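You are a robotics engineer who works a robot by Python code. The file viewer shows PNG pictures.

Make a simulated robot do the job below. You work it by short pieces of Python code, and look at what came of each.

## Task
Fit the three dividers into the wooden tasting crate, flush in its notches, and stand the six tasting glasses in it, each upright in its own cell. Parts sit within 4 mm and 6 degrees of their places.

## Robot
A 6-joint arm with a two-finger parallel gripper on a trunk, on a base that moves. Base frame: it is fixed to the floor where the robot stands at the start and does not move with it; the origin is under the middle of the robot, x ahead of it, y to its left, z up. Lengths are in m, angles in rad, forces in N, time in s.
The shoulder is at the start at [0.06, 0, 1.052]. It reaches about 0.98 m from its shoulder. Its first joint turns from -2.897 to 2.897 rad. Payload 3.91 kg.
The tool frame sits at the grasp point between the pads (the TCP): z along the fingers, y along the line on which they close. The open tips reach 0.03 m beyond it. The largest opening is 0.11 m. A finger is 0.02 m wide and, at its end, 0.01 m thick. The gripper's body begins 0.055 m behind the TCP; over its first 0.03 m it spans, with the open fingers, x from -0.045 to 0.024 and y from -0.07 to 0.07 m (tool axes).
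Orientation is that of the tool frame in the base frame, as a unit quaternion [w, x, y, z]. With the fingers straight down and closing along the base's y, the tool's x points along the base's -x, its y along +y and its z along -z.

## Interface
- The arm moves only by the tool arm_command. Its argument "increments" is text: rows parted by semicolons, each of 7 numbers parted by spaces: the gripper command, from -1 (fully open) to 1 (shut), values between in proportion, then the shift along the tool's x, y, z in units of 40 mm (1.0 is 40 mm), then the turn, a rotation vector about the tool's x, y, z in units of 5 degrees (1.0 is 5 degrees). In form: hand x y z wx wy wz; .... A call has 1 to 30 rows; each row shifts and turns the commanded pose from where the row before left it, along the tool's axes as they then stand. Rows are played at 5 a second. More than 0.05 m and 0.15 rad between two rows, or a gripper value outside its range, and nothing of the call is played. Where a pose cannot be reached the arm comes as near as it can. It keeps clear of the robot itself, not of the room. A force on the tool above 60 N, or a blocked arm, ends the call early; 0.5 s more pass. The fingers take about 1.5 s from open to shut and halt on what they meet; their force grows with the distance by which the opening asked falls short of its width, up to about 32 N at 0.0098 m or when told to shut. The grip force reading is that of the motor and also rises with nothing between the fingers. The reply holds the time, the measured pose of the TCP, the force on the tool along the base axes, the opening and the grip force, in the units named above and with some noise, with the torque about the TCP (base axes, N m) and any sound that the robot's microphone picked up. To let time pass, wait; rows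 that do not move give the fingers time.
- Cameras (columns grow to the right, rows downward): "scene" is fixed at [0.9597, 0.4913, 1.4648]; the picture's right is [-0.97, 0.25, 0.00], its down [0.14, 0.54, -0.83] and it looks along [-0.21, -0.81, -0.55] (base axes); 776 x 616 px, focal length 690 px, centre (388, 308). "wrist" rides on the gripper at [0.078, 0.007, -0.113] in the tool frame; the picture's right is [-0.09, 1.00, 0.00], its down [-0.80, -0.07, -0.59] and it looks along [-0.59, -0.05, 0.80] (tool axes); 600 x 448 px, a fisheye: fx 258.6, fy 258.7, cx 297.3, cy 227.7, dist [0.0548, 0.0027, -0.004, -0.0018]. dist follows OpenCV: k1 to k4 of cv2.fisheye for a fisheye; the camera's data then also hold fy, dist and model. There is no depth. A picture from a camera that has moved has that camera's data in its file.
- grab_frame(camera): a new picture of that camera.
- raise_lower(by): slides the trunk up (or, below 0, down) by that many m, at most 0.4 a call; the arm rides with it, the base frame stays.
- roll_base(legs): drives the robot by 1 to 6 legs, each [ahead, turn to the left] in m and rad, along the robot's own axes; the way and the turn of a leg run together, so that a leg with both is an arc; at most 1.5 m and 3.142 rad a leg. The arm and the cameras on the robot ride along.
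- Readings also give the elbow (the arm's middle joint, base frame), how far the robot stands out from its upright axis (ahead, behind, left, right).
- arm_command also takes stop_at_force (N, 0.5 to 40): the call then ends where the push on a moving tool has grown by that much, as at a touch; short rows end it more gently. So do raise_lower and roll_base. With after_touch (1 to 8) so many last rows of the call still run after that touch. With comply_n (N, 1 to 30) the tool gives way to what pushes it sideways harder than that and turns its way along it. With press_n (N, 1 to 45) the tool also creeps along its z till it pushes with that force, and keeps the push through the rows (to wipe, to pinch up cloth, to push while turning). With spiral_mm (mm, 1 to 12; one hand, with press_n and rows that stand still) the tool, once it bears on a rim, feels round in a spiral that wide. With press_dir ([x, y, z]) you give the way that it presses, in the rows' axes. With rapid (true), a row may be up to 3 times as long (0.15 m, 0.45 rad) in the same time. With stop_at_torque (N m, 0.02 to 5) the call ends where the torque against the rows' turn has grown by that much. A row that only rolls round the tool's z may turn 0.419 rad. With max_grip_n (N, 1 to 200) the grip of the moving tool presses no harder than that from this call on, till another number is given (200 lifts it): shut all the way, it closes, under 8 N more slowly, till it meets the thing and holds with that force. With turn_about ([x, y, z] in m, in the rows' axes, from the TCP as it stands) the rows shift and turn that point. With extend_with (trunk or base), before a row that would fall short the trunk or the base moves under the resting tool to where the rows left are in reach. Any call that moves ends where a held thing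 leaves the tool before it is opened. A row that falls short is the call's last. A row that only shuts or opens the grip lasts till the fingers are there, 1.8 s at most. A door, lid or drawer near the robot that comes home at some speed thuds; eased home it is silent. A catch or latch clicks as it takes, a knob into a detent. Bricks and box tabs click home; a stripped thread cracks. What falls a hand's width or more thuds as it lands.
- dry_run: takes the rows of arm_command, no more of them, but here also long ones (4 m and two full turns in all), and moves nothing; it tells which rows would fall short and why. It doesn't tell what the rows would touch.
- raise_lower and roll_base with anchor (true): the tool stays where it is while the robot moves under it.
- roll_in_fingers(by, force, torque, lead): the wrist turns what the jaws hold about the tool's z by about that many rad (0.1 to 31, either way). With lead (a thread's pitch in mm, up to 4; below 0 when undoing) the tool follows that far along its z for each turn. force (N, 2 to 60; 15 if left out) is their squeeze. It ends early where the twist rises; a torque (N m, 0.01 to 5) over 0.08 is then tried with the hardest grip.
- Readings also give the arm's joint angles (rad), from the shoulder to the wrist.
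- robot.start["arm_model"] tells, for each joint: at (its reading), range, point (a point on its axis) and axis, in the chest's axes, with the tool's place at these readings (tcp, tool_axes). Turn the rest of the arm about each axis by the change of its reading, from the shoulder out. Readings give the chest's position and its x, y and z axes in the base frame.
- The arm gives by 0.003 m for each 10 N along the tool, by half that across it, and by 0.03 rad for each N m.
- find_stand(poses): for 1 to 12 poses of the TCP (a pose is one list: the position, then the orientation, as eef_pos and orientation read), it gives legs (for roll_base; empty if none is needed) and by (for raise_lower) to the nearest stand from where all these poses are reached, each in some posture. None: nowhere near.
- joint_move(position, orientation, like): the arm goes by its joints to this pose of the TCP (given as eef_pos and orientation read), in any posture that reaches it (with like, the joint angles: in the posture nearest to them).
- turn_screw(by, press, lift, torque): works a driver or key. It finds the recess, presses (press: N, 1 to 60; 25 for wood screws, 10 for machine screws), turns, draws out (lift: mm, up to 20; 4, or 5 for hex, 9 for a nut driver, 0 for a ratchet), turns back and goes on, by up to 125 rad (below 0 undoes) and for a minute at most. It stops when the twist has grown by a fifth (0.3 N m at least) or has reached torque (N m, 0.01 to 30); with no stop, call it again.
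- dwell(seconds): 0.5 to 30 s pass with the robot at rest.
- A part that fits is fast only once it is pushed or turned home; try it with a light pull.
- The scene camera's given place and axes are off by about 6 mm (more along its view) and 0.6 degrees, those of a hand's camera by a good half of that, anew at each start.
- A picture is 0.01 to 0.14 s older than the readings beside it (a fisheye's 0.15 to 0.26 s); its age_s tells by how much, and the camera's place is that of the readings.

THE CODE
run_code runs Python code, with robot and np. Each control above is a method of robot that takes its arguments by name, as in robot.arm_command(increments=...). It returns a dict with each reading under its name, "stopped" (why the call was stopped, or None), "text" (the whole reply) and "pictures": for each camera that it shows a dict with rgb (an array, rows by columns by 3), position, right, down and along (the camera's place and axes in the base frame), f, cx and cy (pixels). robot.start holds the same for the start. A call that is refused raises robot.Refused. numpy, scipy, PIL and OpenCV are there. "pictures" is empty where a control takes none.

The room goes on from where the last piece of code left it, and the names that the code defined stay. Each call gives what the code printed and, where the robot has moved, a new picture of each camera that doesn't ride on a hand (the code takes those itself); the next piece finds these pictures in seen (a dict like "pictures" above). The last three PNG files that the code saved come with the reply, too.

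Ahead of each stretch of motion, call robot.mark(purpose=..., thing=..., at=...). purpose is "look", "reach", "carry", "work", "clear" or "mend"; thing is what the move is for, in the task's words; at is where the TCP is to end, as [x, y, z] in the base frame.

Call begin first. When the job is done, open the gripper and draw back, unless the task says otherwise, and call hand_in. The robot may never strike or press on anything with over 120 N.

Request:
begin()

```text
The code runs in /workdir/runs/start0.
time_s: 0.0
eef_pos: [0.2374, -0.4019, 1.0672]
orientation: [0.0, 0.0, 1.0, 0.0]
contact_force: [0.1, 0.1, 0.0]
torque: [-0.01, 0.02, 0.01]
opening: 0.1098
grip_force: 0.0
joint angles: [1.157, 0.176, 0.0, 1.965, 0.0, 1.0, -1.155]
elbow: [0.1004, -0.0974, 1.4388]
trunk travel left (down, up): [-0.477, 0.133]
robot x, y, heading: [0.0031, 0.0001, -0.0]
stands out: [0.289, 0.26, 0.263, 0.472]
chest position: [0.0019, 0.0006, 1.0507]
chest axes: [[1.0, 0.0, 0.0], [0.0, 1.0, 0.0], [0.0, 0.0, 1.0]]
at 0 s; pictures: scene
```

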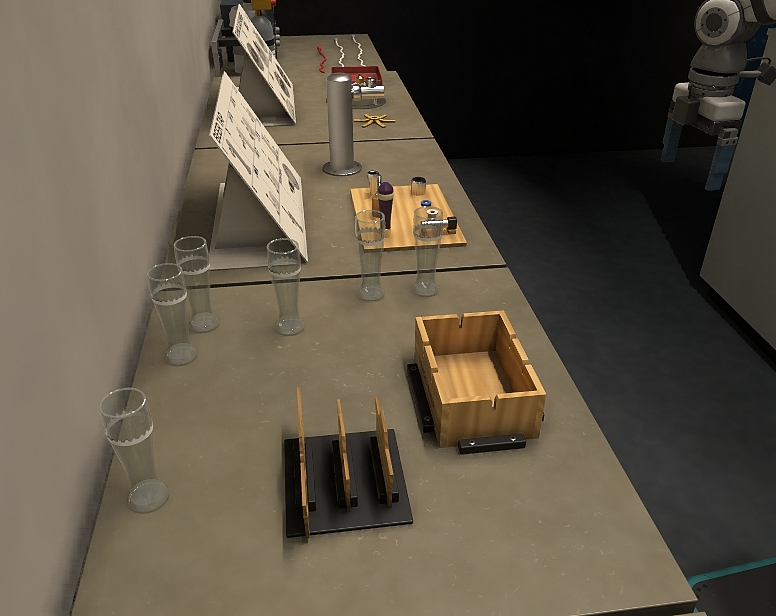

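```python
import numpy as np, cv2
from PIL import Image
s=robot.start
for k,v in s.items():
    if k!='pictures': print(k,v)
print({k:{a:b for a,b in v.items() if a!='rgb'} for k,v in s['pictures'].items()})
S0=s['pictures']['scene']
w=robot.grab_frame(camera='wrist')
print(w['text'])
W0=w['pictures']['wrist']
print({a:b for a,b in W0.items() if a!='rgb'})
Image.fromarray(W0['rgb']).save('w0.png')
def crop(img,x0,y0,x1,y1,sc,name):
    c=cv2.resize(img[y0:y1,x0:x1],None,fx=sc,fy=sc,interpolation=cv2.INTER_CUBIC)
    Image.fromarray(c).save(name)
crop(S0['rgb'],390,290,570,470,6,'c1.png')
crop(S0['rgb'],260,370,430,560,6,'c2.png')
```

```text
stopped None
text time_s: 0.0
eef_pos: [0.2374, -0.4019, 1.0672]
orientation: [0.0, 0.0, 1.0, 0.0]
contact_force: [0.1, 0.1, 0.0]
torque: [-0.01, 0.02, 0.01]
opening: 0.1098
grip_force: 0.0
joint angles: [1.157, 0.176, 0.0, 1.965, 0.0, 1.0, -1.155]
elbow: [0.1004, -0.0974, 1.4388]
trunk travel left (down, up): [-0.477, 0.133]
robot x, y, heading: [0.0031, 0.0001, -0.0]
stands out: [0.289, 0.26, 0.263, 0.472]
chest position: [0.0019, 0.0006, 1.0507]
chest axes: [[1.0, 0.0, 0.0], [0.0, 1.0, 0.0], [0.0, 0.0, 1.0]]
time_s 0.0
eef_pos [0.2374, -0.4019, 1.0672]
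orientation [0.0, 0.0, 1.0, 0.0]
contact_force [0.1, 0.1, 0.0]
torque [-0.01, 0.02, 0.01]
opening 0.1098
grip_force 0.0
joint angles [1.157, 0.176, 0.0, 1.965, 0.0, 1.0, -1.155]
elbow [0.1004, -0.0974, 1.4388]
trunk travel left (down, up) [-0.477, 0.133]
robot x, y, heading [0.0031, 0.0001, -0.0]
stands out [0.289, 0.26, 0.263, 0.472]
chest position [0.0019, 0.0006, 1.0507]
chest axes [[1.0, 0.0, 0.0], [0.0, 1.0, 0.0], [0.0, 0.0, 1.0]]
arm_model {'at': [1.15628, 0.17645, 0.0, 1.96576, -0.00017, 0.9992, -1.15628], 'range': [[-2.86234, 2.86234], [-1.46608, 2.05949], [0.0, 0.0], [0.03491, 2.56563], [-2.86234, 2.86234], [-2.00713, 2.00713], [-3.00197, 3.00197]], 'point': [[0.06, 0.0, -0.1598], [0.06, 0.0, 0.0002], [0.0685, -0.0193, 0.1183], [0.1033, -0.0983, 0.3873], [0.1516, -0.2082, 0.3551], [0.2368, -0.4019, 0.219], [0.2368, -0.4019, 0.149]], 'axis': [[0.0, 0.0, -1.0], [0.9153, 0.4027, 0.0], [0.0, 0.0, 0.0], [0.9153, 0.4027, 0.0], [0.3387, -0.7699, -0.5408], [0.9153, 0.4027, -0.0001], [0.0, -0.0001, -1.0]], 'slides': [False, False, False, False, False, False, False], 'tcp': [0.2368, -0.4019, 0.014], 'tool_axes': [[-1.0, 0.0001, 0.0], [0.0001, 1.0, -0.0001], [0.0, -0.0001, -1.0]]}
{'scene': {'position': array([0.9597, 0.4913, 1.4648]), 'right': array([-0.9683,  0.2499,  0.    ]), 'down': array([ 0.1381,  0.5351, -0.8335]), 'along': array([-0.2082, -0.807 , -0.5526]), 'f': 690.2, 'cx': 388.0, 'cy': 308.0, 'age_s': 0.066}, 'wrist': {'position': array([ 0.1597, -0.3961,  1.1786]), 'right': array([ 8.620e-02,  9.963e-01, -2.000e-04]), 'down': array([ 0.8003, -0.0691,  0.5955]), 'along': array([ 0.5933, -0.0514, -0.8033]), 'f': 258.6, 'cx': 297.3, 'cy': 227.7, 'fy': 258.7, 'dist': array([ 0.0548,  0.0027, -0.004 , -0.0018]), 'model': 'fisheye', 'age_s': 0.221}}
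taken
{'position': array([ 0.1597, -0.3961,  1.1786]), 'right': array([ 8.620e-02,  9.963e-01, -2.000e-04]), 'down': array([ 0.8003, -0.0691,  0.5955]), 'along': array([ 0.5933, -0.0514, -0.8033]), 'f': 258.6, 'cx': 297.3, 'cy': 227.7, 'fy': 258.7, 'dist': array([ 0.0548,  0.0027, -0.004 , -0.0018]), 'model': 'fisheye', 'age_s': 0.221}
at 0 s; pictures: w0.png, c1.png, c2.png
```

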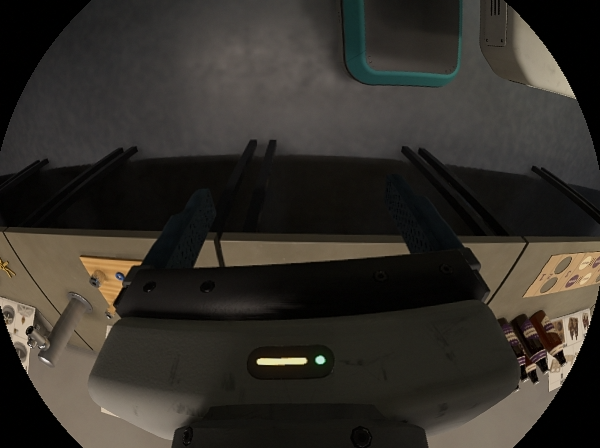

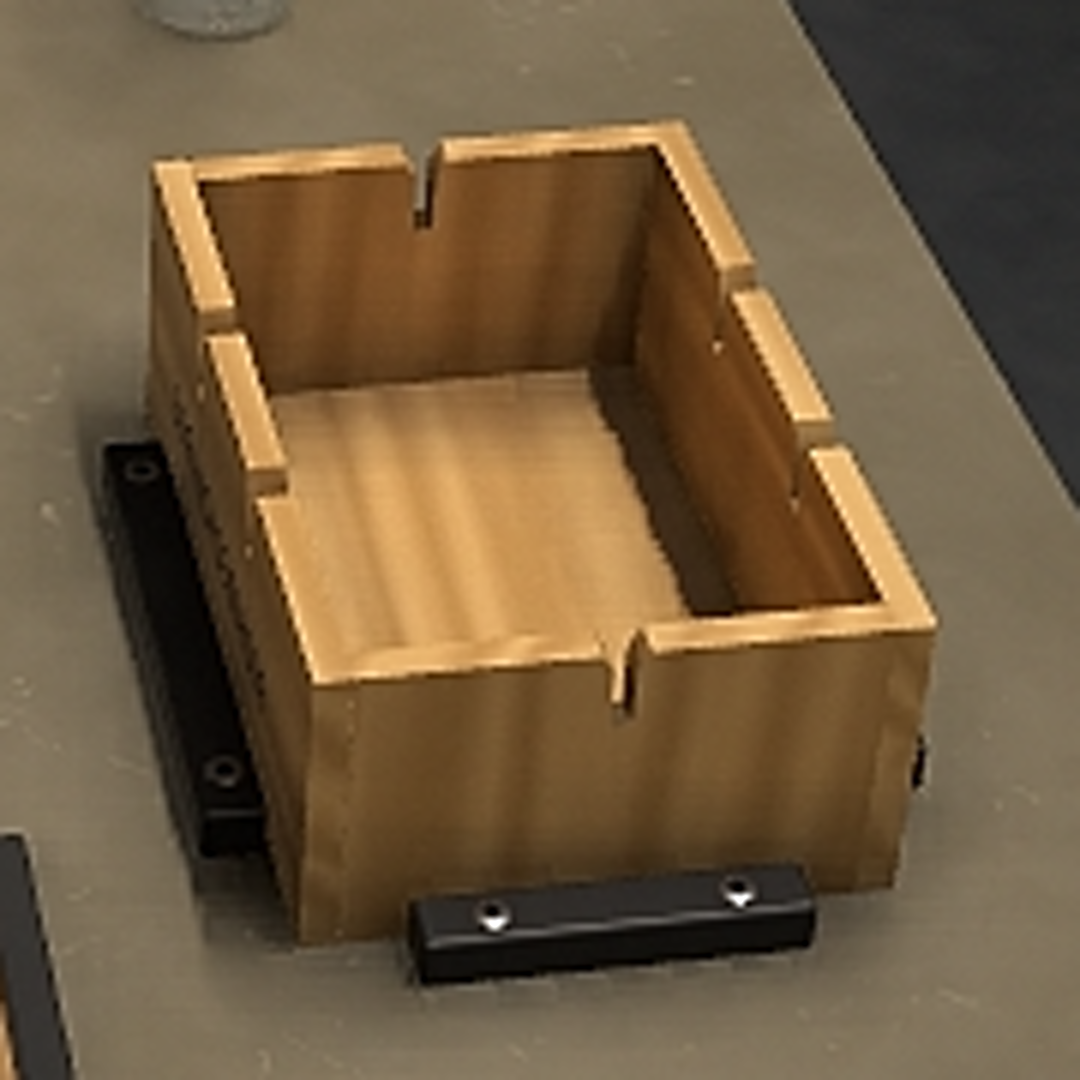

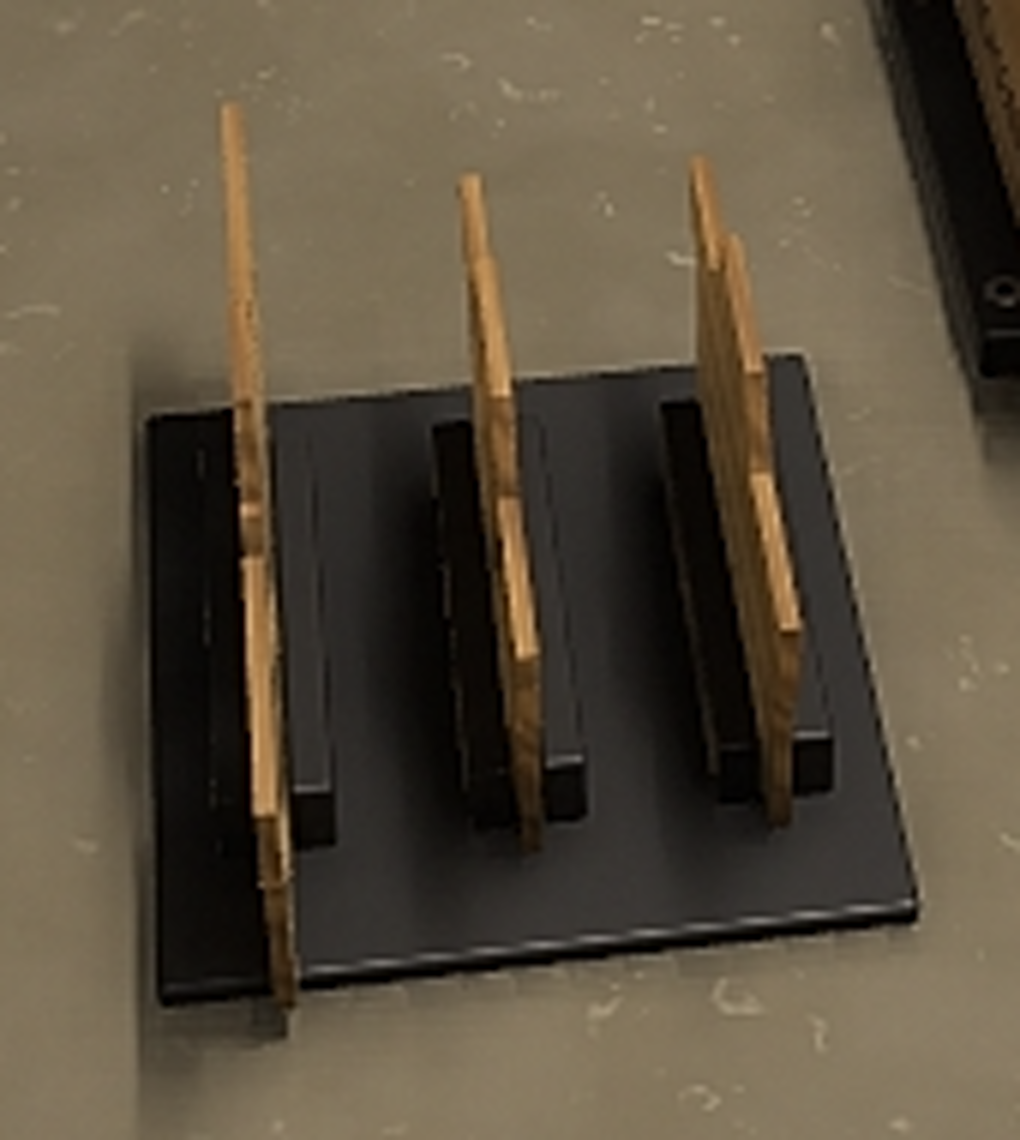

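```python
def ray(P,u,v):
    if P.get('model')=='fisheye':
        K=np.array([[P['f'],0,P['cx']],[0,P['fy'],P['cy']],[0,0,1]])
        xd=(u-P['cx'])/P['f']; yd=(v-P['cy'])/P['fy']; td=np.hypot(xd,yd); k=P['dist']; t=td
        for _ in range(30):
            t=td/(1+k[0]*t**2+k[1]*t**4+k[2]*t**6+k[3]*t**8)
        d=np.array([xd/td*np.sin(t),yd/td*np.sin(t),np.cos(t)])
    else:
        d=np.array([(u-P['cx'])/P['f'],(v-P['cy'])/P['f'],1.])
    r=d[0]*P['right']+d[1]*P['down']+d[2]*P['along']
    return r/np.linalg.norm(r)
def proj(P,X):
    X=np.atleast_2d(np.array(X,float))-P['position']
    c=np.stack([X@P['right'],X@P['down'],X@P['along']],1)
    if P.get('model')=='fisheye':
        r=np.hypot(c[:,0],c[:,1])+1e-12; t=np.arctan2(r,c[:,2]); k=P['dist']
        td=t*(1+k[0]*t**2+k[1]*t**4+k[2]*t**6+k[3]*t**8)
        return np.stack([P['cx']+P['f']*td*c[:,0]/r,P['cy']+P['fy']*td*c[:,1]/r],1)
    return np.stack([P['cx']+P['f']*c[:,0]/c[:,2],P['cy']+P['f']*c[:,1]/c[:,2]],1)
def onz(P,u,v,z):
    r=ray(P,u,v); return P['position']+r*(z-P['position'][2])/r[2]
def tri(obs):
    A=np.zeros((3,3));b=np.zeros(3)
    for P,u,v in obs:
        r=ray(P,u,v);M=np.eye(3)-np.outer(r,r);A+=M;b+=M@P['position']
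    X=np.linalg.solve(A,b)
    return X,[np.round(proj(P,X)[0]-[u,v],1) for P,u,v in obs]
def crop(img,x0,y0,x1,y1,sc,name,gain=1.0,gamma=1.0,step=10):
    c=cv2.resize(img[y0:y1,x0:x1],None,fx=sc,fy=sc,interpolation=cv2.INTER_CUBIC)
    c=np.clip(255*(c/255.*gain)**gamma,0,255).astype(np.uint8).copy()
    for x in range((x0+step-1)//step*step,x1,step):
        X=int((x-x0+.5)*sc); cv2.line(c,(X,0),(X,8),(0,255,255),1); cv2.putText(c,str(x),(X-12,20),0,.38,(0,255,255),1)
    for y in range((y0+step-1)//step*step,y1,step):
        Y=int((y-y0+.5)*sc); cv2.line(c,(0,Y),(8,Y),(0,255,255),1); cv2.putText(c,str(y),(10,Y+4),0,.38,(0,255,255),1)
    Image.fromarray(c).save(name)
    return c
def avg(cam,n=6):
    ps=[robot.grab_frame(camera=cam)['pictures'][cam] for _ in range(n)]
    P=dict(ps[-1]); P['rgb']=np.mean([p['rgb'].astype(float) for p in ps],0).round().astype(np.uint8)
    for k in ['position','right','down','along']: P[k]=np.mean([p[k] for p in ps],0)
    return P
W0=avg('wrist');S0=avg('scene')
crop(W0['rgb'],0,200,240,400,5,'a.png',gamma=.7,step=20)
crop(S0['rgb'],300,140,540,320,5,'b.png',step=20)
crop(S0['rgb'],80,220,320,520,4,'c.png',step=20)
```

```text
at 0 s; pictures: a.png, b.png, c.png
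```

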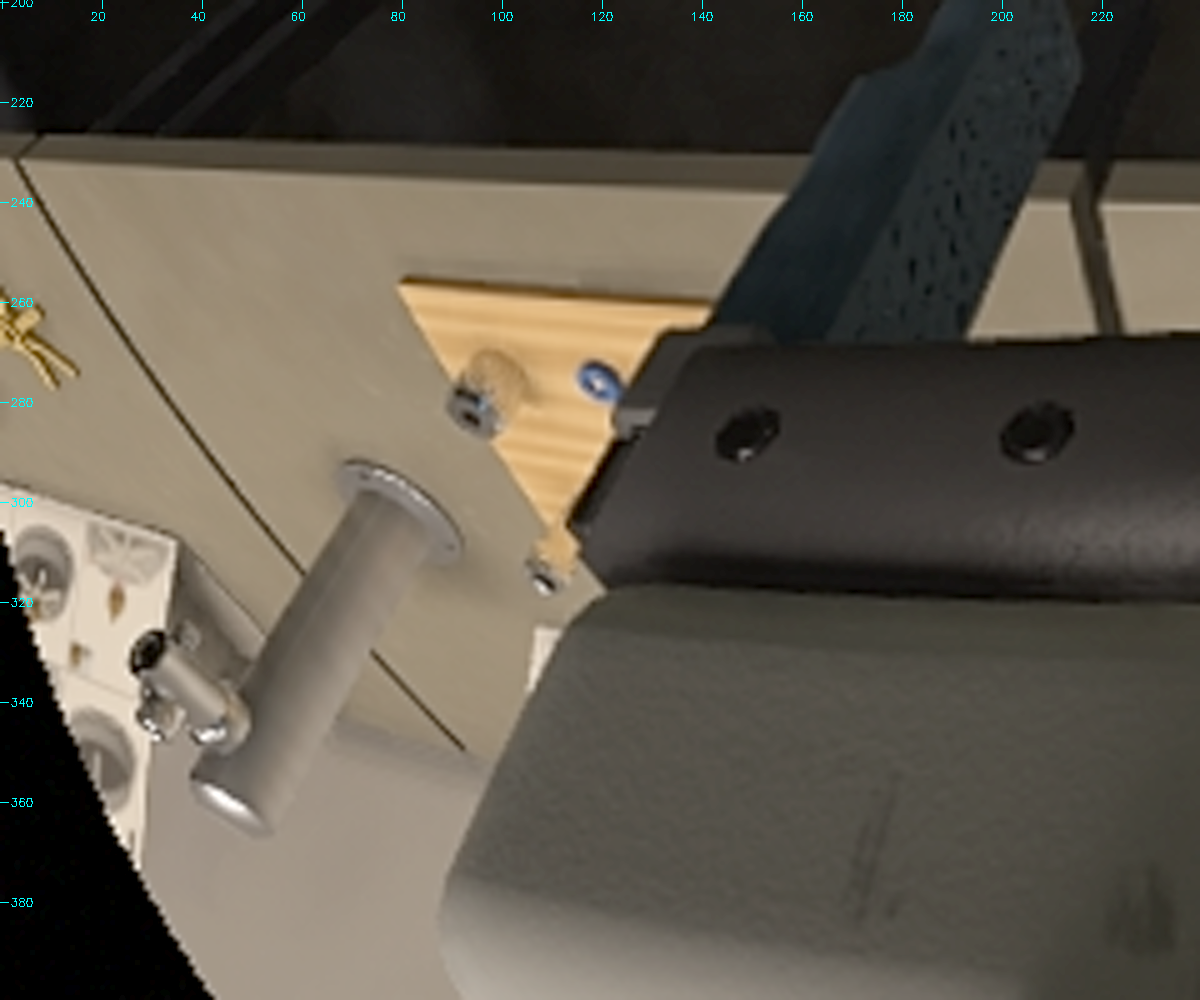

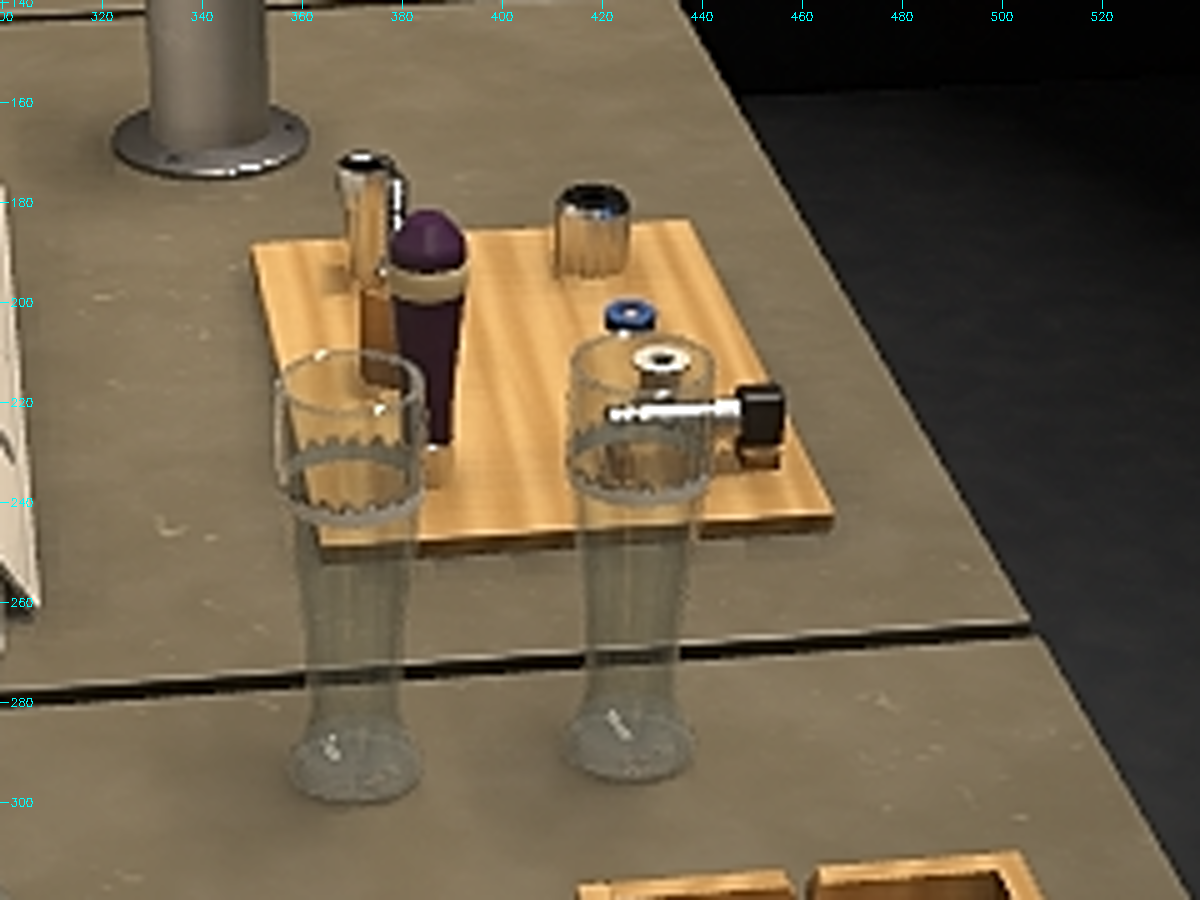

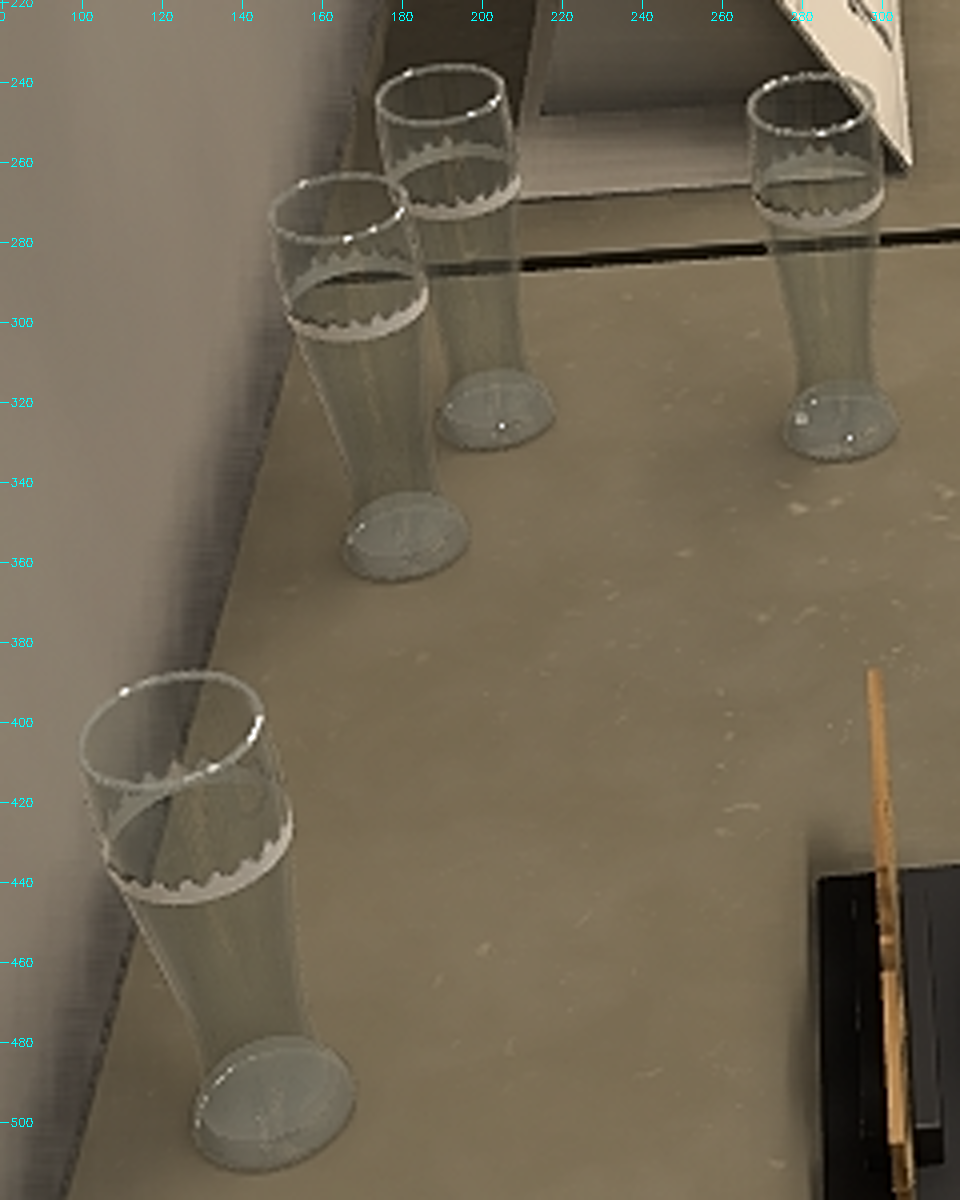

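```python
print(tri([(W0,213.3,239.3),(S0,505.5,263.5)]))
print(tri([(W0,219.2,239.9),(S0,507,266.7)]))
print(tri([(W0,78.8,256),(S0,437.3,183.3)]))
print(tri([(W0,119.3,276),(S0,425.5,202)]))
print(tri([(W0,2.8,231),(S0,434,138)]))
for zt in [0.83,0.85,0.87]:
    print(zt)
    for n,(u,v) in dict(g1=(425.5,289),g2=(371,293),g3=(289.5,326),g4=(203.5,323),g5=(181,355),g6=(148,497),cr_bl=(439.7,447),cr_br=(538.5,437),rk1=(286.5,537),rk2=(412.5,523),e1=(507,266.7),e2=(693,600),w=(150,312),w2=(95,520)).items():
        print('  ',n,onz(S0,u,v,zt).round(4))
```

```text
(array([ 0.44980973, -0.58193804,  0.79915709]), [array([ 1.4, -1.8]), array([-1.3, -1.8])])
(array([ 0.45188285, -0.57003304,  0.79920726]), [array([ 1.5, -1.9]), array([-1.5, -1.9])])
(array([ 0.46643834, -0.9589039 ,  0.8119294 ]), [array([ 1.3, -1.4]), array([-0.6, -2. ])])
(array([ 0.52846984, -0.85319479,  0.81807639]), [array([ 1.2, -1.5]), array([-0.8, -2.1])])
(array([ 0.37001472, -1.28491655,  0.80252254]), [array([ 1.4, -1.3]), array([-0.4, -2.3])])
0.83
   g1 [ 0.6426 -0.4773  0.83  ]
   g2 [ 0.7372 -0.4883  0.83  ]
   g3 [ 0.8863 -0.4247  0.83  ]
   g4 [ 1.0194 -0.4677  0.83  ]
   g5 [ 1.0551 -0.3895  0.83  ]
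   g6 [ 1.0949 -0.1163  0.83  ]
   cr_bl [ 0.7369 -0.1083  0.83  ]
   cr_br [ 0.607  -0.0934  0.83  ]
   rk1 [ 0.9444 -0.0188  0.83  ]
   rk2 [ 0.8037 -0.0022  0.83  ]
   e1 [ 0.4756 -0.5137  0.83  ]
   e2 [0.5546 0.1616 0.83  ]
   w [ 1.1038 -0.5223  0.83  ]
   w2 [ 1.1523 -0.0965  0.83  ]
0.85
   g1 [ 0.6526 -0.4468  0.85  ]
   g2 [ 0.7442 -0.4574  0.85  ]
   g3 [ 0.8886 -0.3958  0.85  ]
   g4 [ 1.0175 -0.4375  0.85  ]
   g5 [ 1.0521 -0.3618  0.85  ]
   g6 [ 1.0907 -0.0971  0.85  ]
   cr_bl [ 0.7439 -0.0894  0.85  ]
   cr_br [ 0.6182 -0.075   0.85  ]
   rk1 [ 0.9449 -0.0027  0.85  ]
   rk2 [0.8087 0.0133 0.85  ]
   e1 [ 0.4908 -0.4821  0.85  ]
   e2 [0.5674 0.172  0.85  ]
   w [ 1.0992 -0.4904  0.85  ]
   w2 [ 1.1462 -0.078   0.85  ]
0.87
   g1 [ 0.6625 -0.4163  0.87  ]
   g2 [ 0.7512 -0.4266  0.87  ]
   g3 [ 0.8909 -0.3669  0.87  ]
   g4 [ 1.0156 -0.4073  0.87  ]
   g5 [ 1.0491 -0.334   0.87  ]
   g6 [ 1.0864 -0.078   0.87  ]
   cr_bl [ 0.7509 -0.0705  0.87  ]
   cr_br [ 0.6293 -0.0566  0.87  ]
   rk1 [0.9454 0.0134 0.87  ]
   rk2 [0.8136 0.0289 0.87  ]
   e1 [ 0.5061 -0.4504  0.87  ]
   e2 [0.5801 0.1824 0.87  ]
   w [ 1.0947 -0.4584  0.87  ]
   w2 [ 1.1401 -0.0594  0.87  ]
at 0 s; pictures: none, as the robot has not moved
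```

```python
zt=0.80
def height(P,base,u,v):
    r=ray(P,u,v); p=P['position']
    t=((base[:2]-p[:2])@r[:2])/(r[:2]@r[:2]); X=p+t*r
    return X
G={1:((425.5,289),(428,214.5)),2:((370.5,293),(369,216.5)),3:((289.5,326),(282,245)),4:((203.5,323),(189.5,242.5)),5:((181,355),(164.3,271)),6:((148,497),(122.3,402))}
for k,(b,t) in G.items():
    B=onz(S0,*b,zt+0.003); T=height(S0,B,*t); print(k,B.round(4),T.round(4))
# glass 6 widths
print(np.linalg.norm(onz(S0,100,405,.94)-onz(S0,145,399,.94)),np.linalg.norm(onz(S0,105.5,434,.91)-onz(S0,152.5,426,.91)),np.linalg.norm(onz(S0,127.5,499,.8)-onz(S0,168.5,493,.8)))
f=lambda x,y:(390+x/6-.5,290+y/6-.5)
B1=onz(S0,*f(298,945),zt);B2=onz(S0,*f(893,885),zt)
print(B1,B2,height(S0,B1,*f(312,684)),height(S0,B2,*f(936,624)))
zc=0.875
C=[onz(S0,*f(*p),zc) for p in [(312,684),(936,624),(682,121),(153,163)]]
print(np.round(C,4),[np.linalg.norm(C[i]-C[i-1]) for i in range(4)])
f2=lambda x,y:(260+x/6-.5,370+y/6-.5)
for b,t,far in [((286,1008),(266,815),(231,103)),((532,850),(526,657),(470,176)),((779,826),(790,629),(699,158))]:
    B=onz(S0,*f2(*b),zt+.008);T=height(S0,B,*f2(*t));F=onz(S0,*f2(*far),T[2]);print(B.round(4),T.round(4),F.round(4),np.linalg.norm(T-F))
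crop(S0['rgb'],280,380,340,550,7,'a.png',gamma=.7)
crop(S0['rgb'],325,385,410,520,8,'b.png',gamma=.7)
```

```text
1 [ 0.6291 -0.5185  0.803 ] [ 0.6293 -0.5186  0.9515]
2 [ 0.7286 -0.5302  0.803 ] [ 0.729  -0.5303  0.9544]
3 [ 0.8832 -0.4636  0.803 ] [ 0.8827 -0.4636  0.956 ]
4 [ 1.0219 -0.5085  0.803 ] [ 1.0212 -0.5085  0.9556]
5 [ 1.0592 -0.427   0.803 ] [ 1.0581 -0.4271  0.9559]
6 [ 1.1007 -0.1421  0.803 ] [ 1.0996 -0.1424  0.9565]
0.0491596308889229 0.05157269069120556 0.04883432482118977
[ 0.72701055 -0.13682141  0.8       ] [ 0.59060198 -0.12110907  0.8       ] [ 0.72716786 -0.13687964  0.87681706] [ 0.59060454 -0.12111061  0.87732329]
[[ 0.7264 -0.1388  0.875 ]
 [ 0.5891 -0.1235  0.875 ]
 [ 0.5668 -0.3212  0.875 ]
 [ 0.7038 -0.3367  0.875 ]] [np.float64(0.1992137067627717), np.float64(0.13815291957455933), np.float64(0.19890587529473358), np.float64(0.1378102659263307)]
[ 0.921  -0.0298  0.808 ] [ 0.9211 -0.0298  0.8626] [ 0.8981 -0.2327  0.8626] 0.20412533689903695
[ 0.8678 -0.0552  0.808 ] [ 0.8672 -0.0551  0.863 ] [ 0.851  -0.1945  0.863 ] 0.14034762695591205
[ 0.8187 -0.0487  0.808 ] [ 0.8167 -0.0482  0.8643] [ 0.8013 -0.1863  0.8643] 0.13900685295763388
at 0 s; pictures: a.png, b.png
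```

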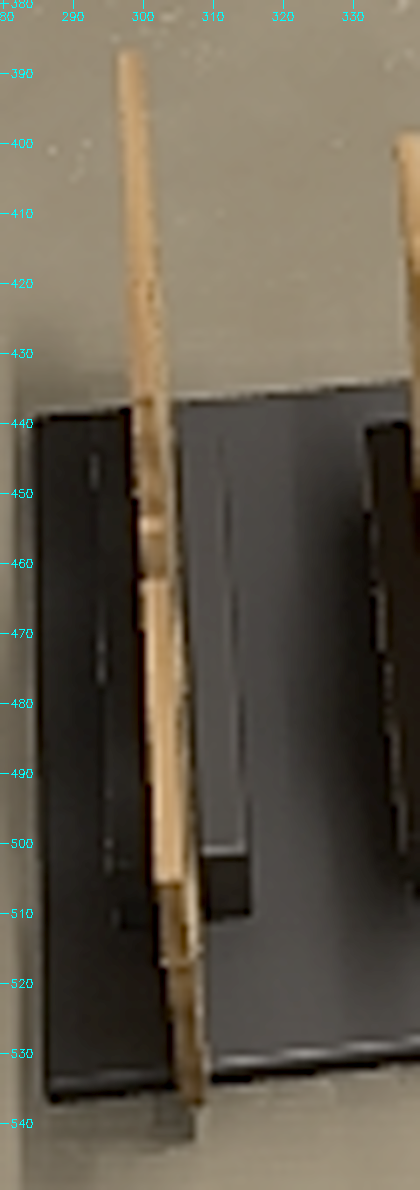

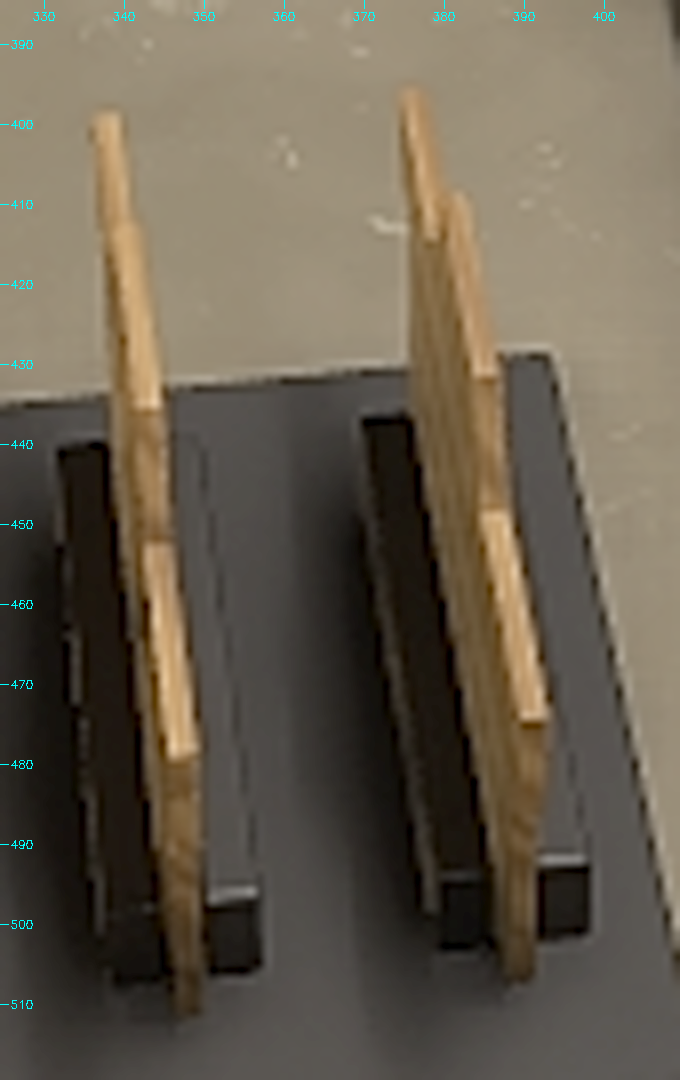

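```python
print(tri([(W0,352,78),(S0,692,578)]))
for z in [0.2,0.25,0.3]:
    print(z,[onz(W0,*p,z).round(3) for p in [(352,78),(400,85),(452,82),(343,0),(464,0)]],onz(S0,692,578,z).round(3))
crop(W0['rgb'],300,0,600,300,4,'a.png',gamma=.6,step=20)
crop(S0['rgb'],40,280,200,616,3,'b.png',gamma=.8,step=20)
crop(S0['rgb'],640,0,776,210,5,'c.png',gamma=.7,step=20)
from scipy.spatial.transform import Rotation as Rot, Slerp
def q2R(q): return Rot.from_quat([q[1],q[2],q[3],q[0]]).as_matrix()
def R2q(R):
    q=Rot.from_matrix(R).as_quat(); return [q[3],q[0],q[1],q[2]]
R0=np.diag([-1.,1,-1])
def Rz(a): return Rot.from_euler('z',a,degrees=True).as_matrix()
def Ry(a): return Rot.from_euler('y',a,degrees=True).as_matrix()
def Rx(a): return Rot.from_euler('x',a,degrees=True).as_matrix()
def ori(yaw,tilt=0): return Rz(yaw)@Ry(-tilt)@R0
print(ori(0,20).round(2))
for tilt in [0,15,25]:
    ps=[[1.1,-.142,.94]+R2q(ori(-6.5,tilt)),[1.06,-.427,.94]+R2q(ori(-6.5,tilt)),[1.02,-.508,.94]+R2q(ori(-6.5,tilt)),[.63,-.518,.94]+R2q(ori(-6.5,0)),[.6465,-.23,.89]+R2q(ori(-6.5,0))]
    print(tilt,robot.find_stand(poses=[[float(x) for x in p] for p in ps])['text'])
```

```text
(array([ 0.20427455, -0.19396139,  0.27652467]), [array([ 8.3, -8.3]), array([-21.1,  -7.7])])
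0.2 [array([ 0.238, -0.207,  0.2  ]), array([ 0.263, -0.025,  0.2  ]), array([0.239, 0.194, 0.2  ]), array([-0.041, -0.227,  0.2  ]), array([-0.088,  0.231,  0.2  ])] [ 0.124 -0.211  0.2  ]
0.25 [array([ 0.234, -0.217,  0.25 ]), array([ 0.258, -0.044,  0.25 ]), array([0.235, 0.164, 0.25 ]), array([-0.03 , -0.235,  0.25 ]), array([-0.075,  0.199,  0.25 ])] [ 0.157 -0.183  0.25 ]
0.3 [array([ 0.23 , -0.227,  0.3  ]), array([ 0.253, -0.063,  0.3  ]), array([0.231, 0.134, 0.3  ]), array([-0.02 , -0.244,  0.3  ]), array([-0.062,  0.167,  0.3  ])] [ 0.19  -0.155  0.3  ]
[[-0.94  0.    0.34]
 [ 0.    1.    0.  ]
 [-0.34  0.   -0.94]]
0 legs: [[0.0, -0.541], [0.4373, 0.0], [0.0, 0.803]]
by: -0.2
15 legs: [[0.0, -0.785], [0.4243, 0.0], [0.0, 1.047]]
by: 0.1
25 legs: [[0.0, -0.785], [0.4243, 0.0], [0.0, 1.047]]
by: 0.1
at 0 s; pictures: scene, a.png, b.png, c.png
```

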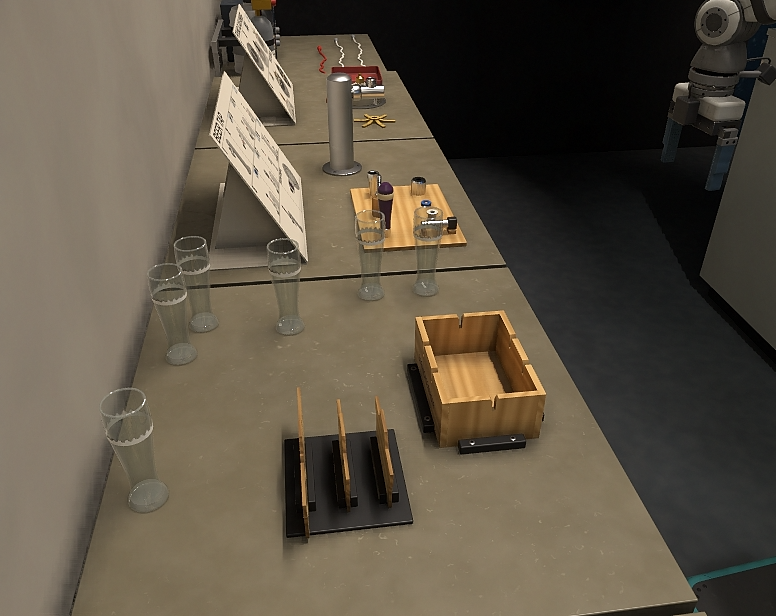

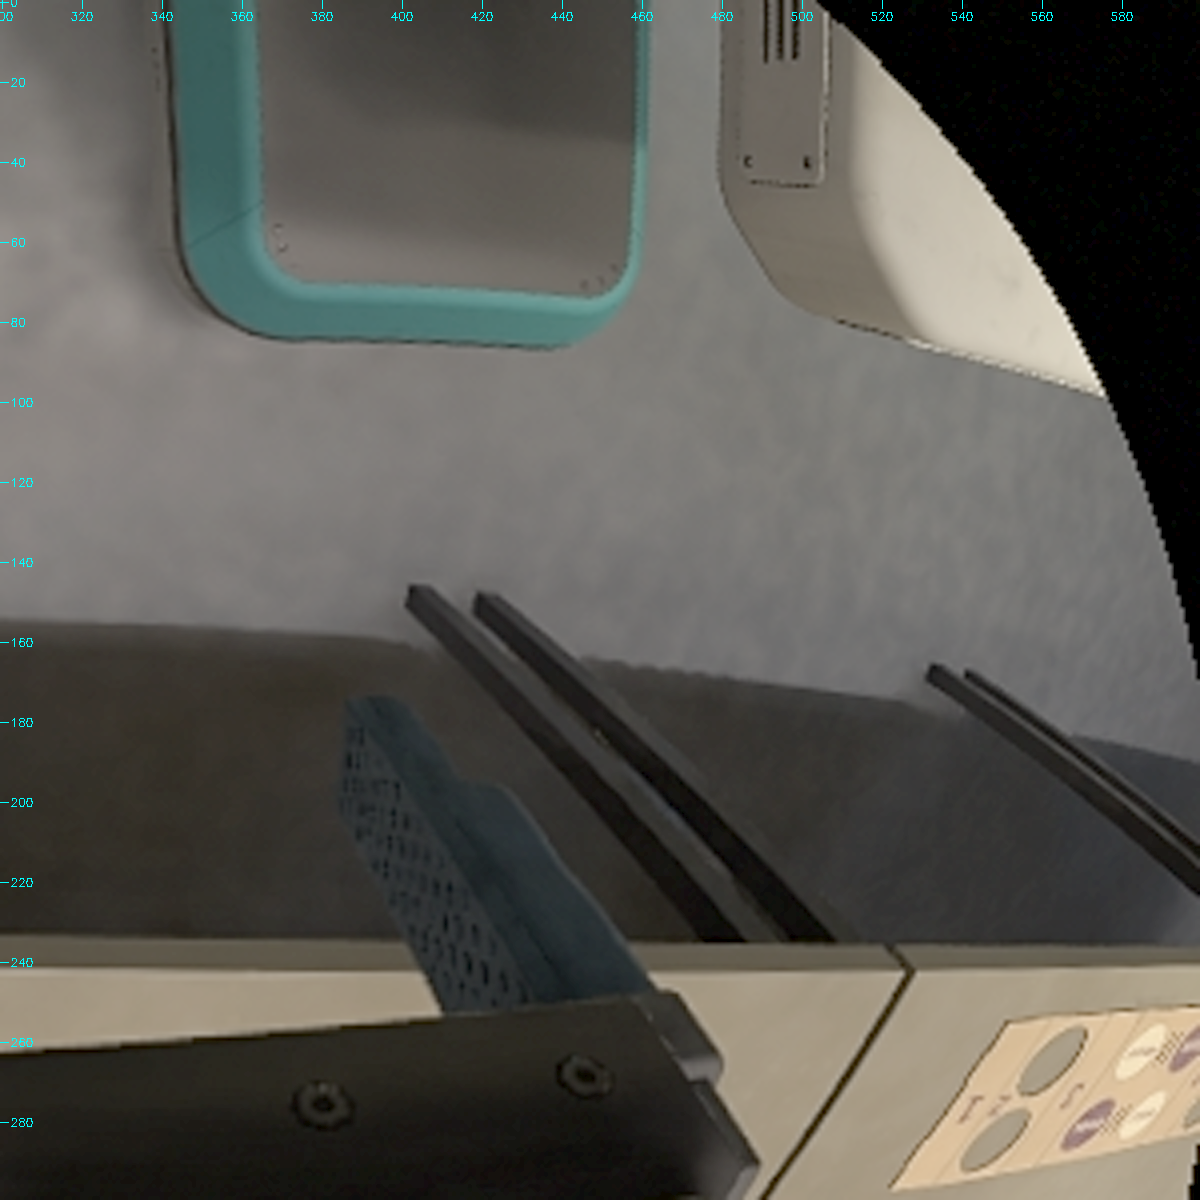

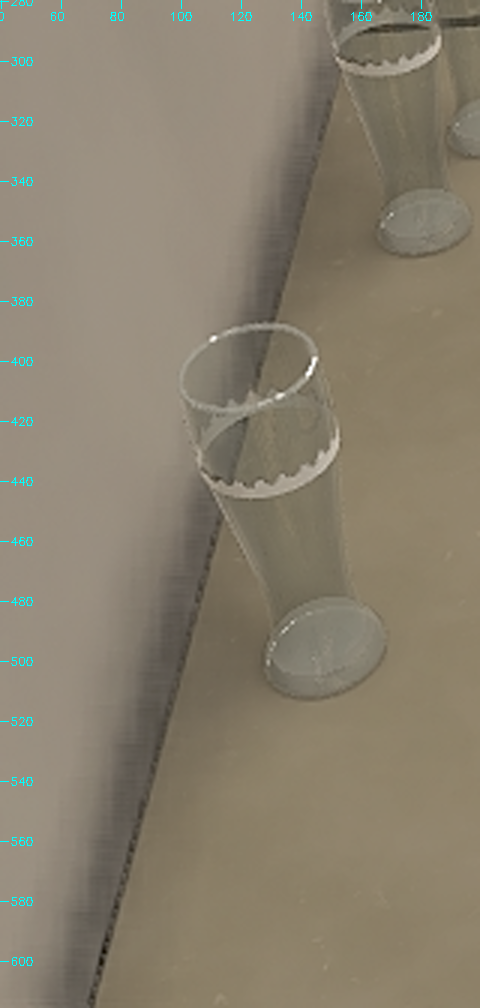

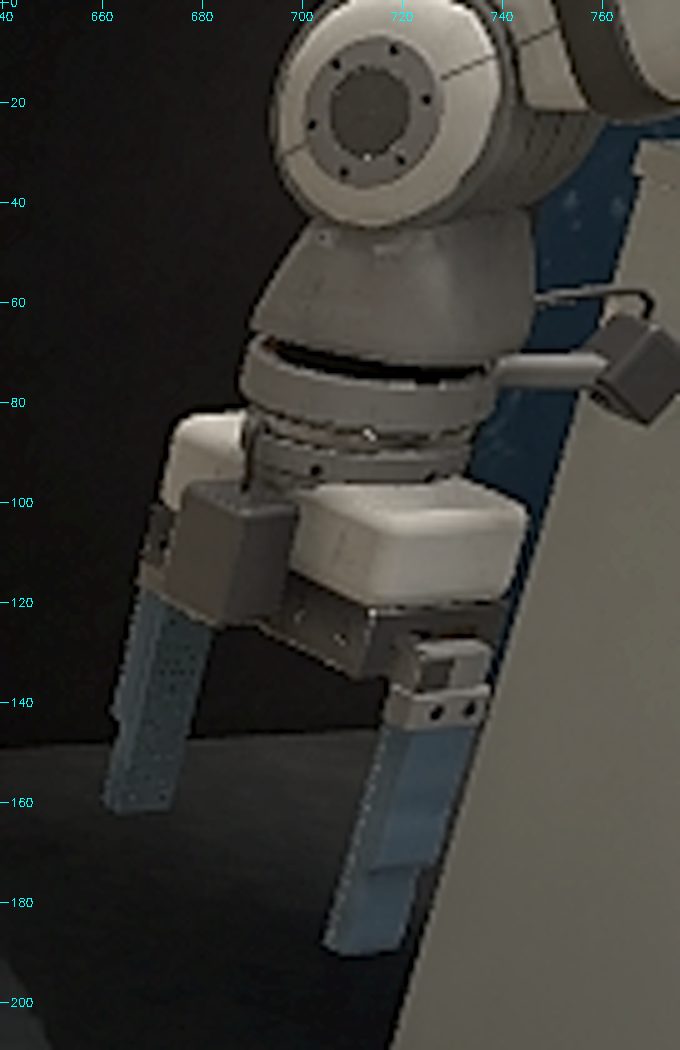

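```python
for z in [0.89,0.85,0.8,0.7]: print(z,[onz(W0,*p,z).round(3) for p in [(575,98),(530,86),(513,45),(505,79),(480,48)]])
e1=onz(W0,219.2,239.9,.8);e2=onz(W0,527,242,.8);print('edge',e1,e2,np.degrees(np.arctan2(*(e2-e1)[:2])))
print('legs',[onz(W0,*p,0).round(3) for p in [(403,147),(420,149),(253,141),(273,141)]])
w1=onz(S0,152,310,.8);w2=onz(S0,70.5,612,.8);print('wall',w1,w2,np.degrees(np.arctan2(*(w2-w1)[:2])))
YAW=-6.5
U=Rz(YAW)[:,0];V=Rz(YAW)[:,1];Z=np.array([0,0,1.])
def uv(X): return Rz(YAW).T@np.array(X)
def xy(u,v,z): return Rz(YAW)@np.array([u,v,z])
print([uv(p).round(3) for p in (e1,e2,w1,w2,onz(W0,403,147,0),onz(W0,273,141,0))])
AM=s['arm_model']
def fk(q):
    R=np.eye(3);t=np.zeros(3);pts=[]
    for i in range(7):
        a=np.array(AM['axis'][i]);p=np.array(AM['point'][i]);pts.append(R@p+t)
        if not a.any(): continue
        Ri=Rot.from_rotvec(a/np.linalg.norm(a)*(q[i]-AM['at'][i])).as_matrix()
        t=t+R@(p-Ri@p);R=R@Ri
    return R@np.array(AM['tcp'])+t,R@np.array(AM['tool_axes']).T,pts
from scipy.optimize import least_squares
def ik(p,R,chest,hd,q0=[0,.5,0,1.5,0,1,0]):
    Rc=Rz(hd);pl=Rc.T@(p-chest);Rl=Rc.T@R;idx=[0,1,3,4,5,6]
    rg=np.array(AM['range'])[idx]
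    def full(x): q=np.zeros(7);q[idx]=x;return q
    def f(x):
        a,b,_=fk(full(x));return np.r_[a-pl,.3*Rot.from_matrix(b@Rl.T).as_rotvec()]
    r=least_squares(f,np.array(q0,float)[idx],bounds=(rg[:,0],rg[:,1]))
    return full(r.x).round(2),round(np.linalg.norm(r.fun),4)
ch=xy(.27,-.115,1.05)
for n,(u,v,z,yaw,t) in dict(g6=(1.109,-.016,.94,0,20),g6u=(1.08,-.016,1.05,0,20),g5=(1.1,-.303,.94,0,20),g4=(1.073,-.388,.94,0,20),g4b=(1.073,-.388,.94,-30,20),cr=(.668,-.155,.89,0,0),cr2=(.668,-.125,.89,90,0),near=(.637,-.093,.94,45,0),far=(.70,-.093,.94,45,20),far2=(.70,-.155,.94,-45,20)).items():
    print(n,ik(xy(u,v,z),ori(YAW+yaw,t),ch,YAW))
print(ch)
```

```text
0.89 [array([0.172, 0.011, 0.89 ]), array([ 0.173, -0.097,  0.89 ]), array([ 0.126, -0.136,  0.89 ]), array([ 0.17 , -0.144,  0.89 ]), array([ 0.139, -0.187,  0.89 ])]
0.85 [array([0.174, 0.067, 0.85 ]), array([ 0.175, -0.055,  0.85 ]), array([ 0.121, -0.1  ,  0.85 ]), array([ 0.172, -0.109,  0.85 ]), array([ 0.136, -0.158,  0.85 ])]
0.8 [array([0.176, 0.138, 0.8  ]), array([ 0.177, -0.004,  0.8  ]), array([ 0.116, -0.055,  0.8  ]), array([ 0.174, -0.065,  0.8  ]), array([ 0.132, -0.122,  0.8  ])]
0.7 [array([0.181, 0.279, 0.7  ]), array([0.181, 0.1  , 0.7  ]), array([0.104, 0.035, 0.7  ]), array([0.178, 0.023, 0.7  ]), array([ 0.125, -0.05 ,  0.7  ])]
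edge [ 0.45563751 -0.57391064  0.8       ] [0.53274645 0.14608406 0.8       ] 6.112879688047836
legs [array([0.584, 0.087, 0.   ]), array([0.596, 0.181, 0.   ]), array([ 0.508, -0.635,  0.   ]), array([ 0.518, -0.541,  0.   ])]
wall [ 1.10737842 -0.57582168  0.8       ] [ 1.17514393 -0.00475811  0.8       ] 6.767382681700489
[array([ 0.518, -0.519,  0.8  ]), array([0.513, 0.205, 0.8  ]), array([ 1.165, -0.447,  0.8  ]), array([1.168, 0.128, 0.8  ]), array([0.571, 0.153, 0.   ]), array([ 0.576, -0.479,  0.   ])]
g6 (array([-0.14,  1.  ,  0.  ,  0.94, -0.06,  0.85,  0.17]), np.float64(0.0))
g6u (array([-0.14,  0.82,  0.  ,  0.99, -0.06,  0.98,  0.17]), np.float64(0.0))
g5 (array([ 0.26,  1.04,  0.  ,  0.88,  0.11,  0.89, -0.32]), np.float64(0.0))
g4 (array([ 0.39,  1.04,  0.  ,  0.86,  0.16,  0.92, -0.46]), np.float64(0.0))
g4b (array([ 0.34,  1.03,  0.  ,  0.89, -0.08,  0.88,  0.23]), np.float64(0.0))
cr (array([ 0.12,  0.31,  0.  ,  2.42, -0.  ,  0.41, -0.12]), np.float64(0.0))
cr2 (array([ 0.03,  0.31,  0.  ,  2.43, -0.  ,  0.41, -1.6 ]), np.float64(0.0))
near (array([-0.07,  0.12,  0.  ,  2.48, -0.  ,  0.54, -0.71]), np.float64(0.0))
far (array([ 0.09,  0.18,  0.  ,  2.45,  0.78,  0.38, -1.58]), np.float64(0.0))
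far2 (array([-0.03,  0.18,  0.  ,  2.46, -0.78,  0.36,  1.53]), np.float64(0.0))
[ 0.25524603 -0.14482563  1.05      ]
at 0 s; pictures: none, as the robot has not moved
```

```python
goal=xy(.257,-.12,0)
def sim(legs):
    x=y=h=0
    for L,a in legs:
        c=L*np.sinc(a/2/np.pi); x+=c*np.cos(h+a/2);y+=c*np.sin(h+a/2);h+=a
    return np.array([x,y,h])
r=least_squares(lambda p:sim([[p[0],p[1]],[p[0],np.radians(YAW)-p[1]]])[:2]-goal[:2],[.15,-1]).x
legs=[[float(r[0]),float(r[1])],[float(r[0]),float(np.radians(YAW)-r[1])]];print(legs)
robot.mark(purpose='reach',thing='long divider',at=[float(x) for x in goal+Rz(YAW)@np.array(s['eef_pos'])])
last=robot.roll_base(legs=legs);print(last['text'])
W1=avg('wrist');Image.fromarray(W1['rgb']).resize((1200,896),Image.BICUBIC).save('a.png')
print(uv(last['eef_pos']),uv(last['chest position']))
```

```text
[[0.14781880057781369, -1.0435808213637412], [0.14781880057781369, 0.9301344199841097]]
time_s: 6.0
eef_pos: [0.4309, -0.5833, 1.0649]
orientation: [-0.001, 0.062, 0.998, 0.0]
contact_force: [0.2, -0.7, -0.1]
torque: [-0.01, 0.03, 0.01]
opening: 0.1098
grip_force: 0.0
joint angles: [1.155, 0.176, 0.0, 1.965, -0.002, 0.998, -1.154]
elbow: [0.3337, -0.2679, 1.4387]
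trunk travel left (down, up): [-0.477, 0.133]
robot x, y, heading: [0.2435, -0.1535, -0.128]
stands out: [0.29, 0.26, 0.263, 0.472]
chest position: [0.2426, -0.1549, 1.0518]
chest axes: [[0.9922, -0.1244, 0.0], [0.1244, 0.9922, 0.0002], [0.0, -0.0002, 1.0]]
[ 0.49416155 -0.5307712   1.0649    ] [ 0.25857571 -0.12644118  1.0518    ]
at 6 s; pictures: scene, a.png
```

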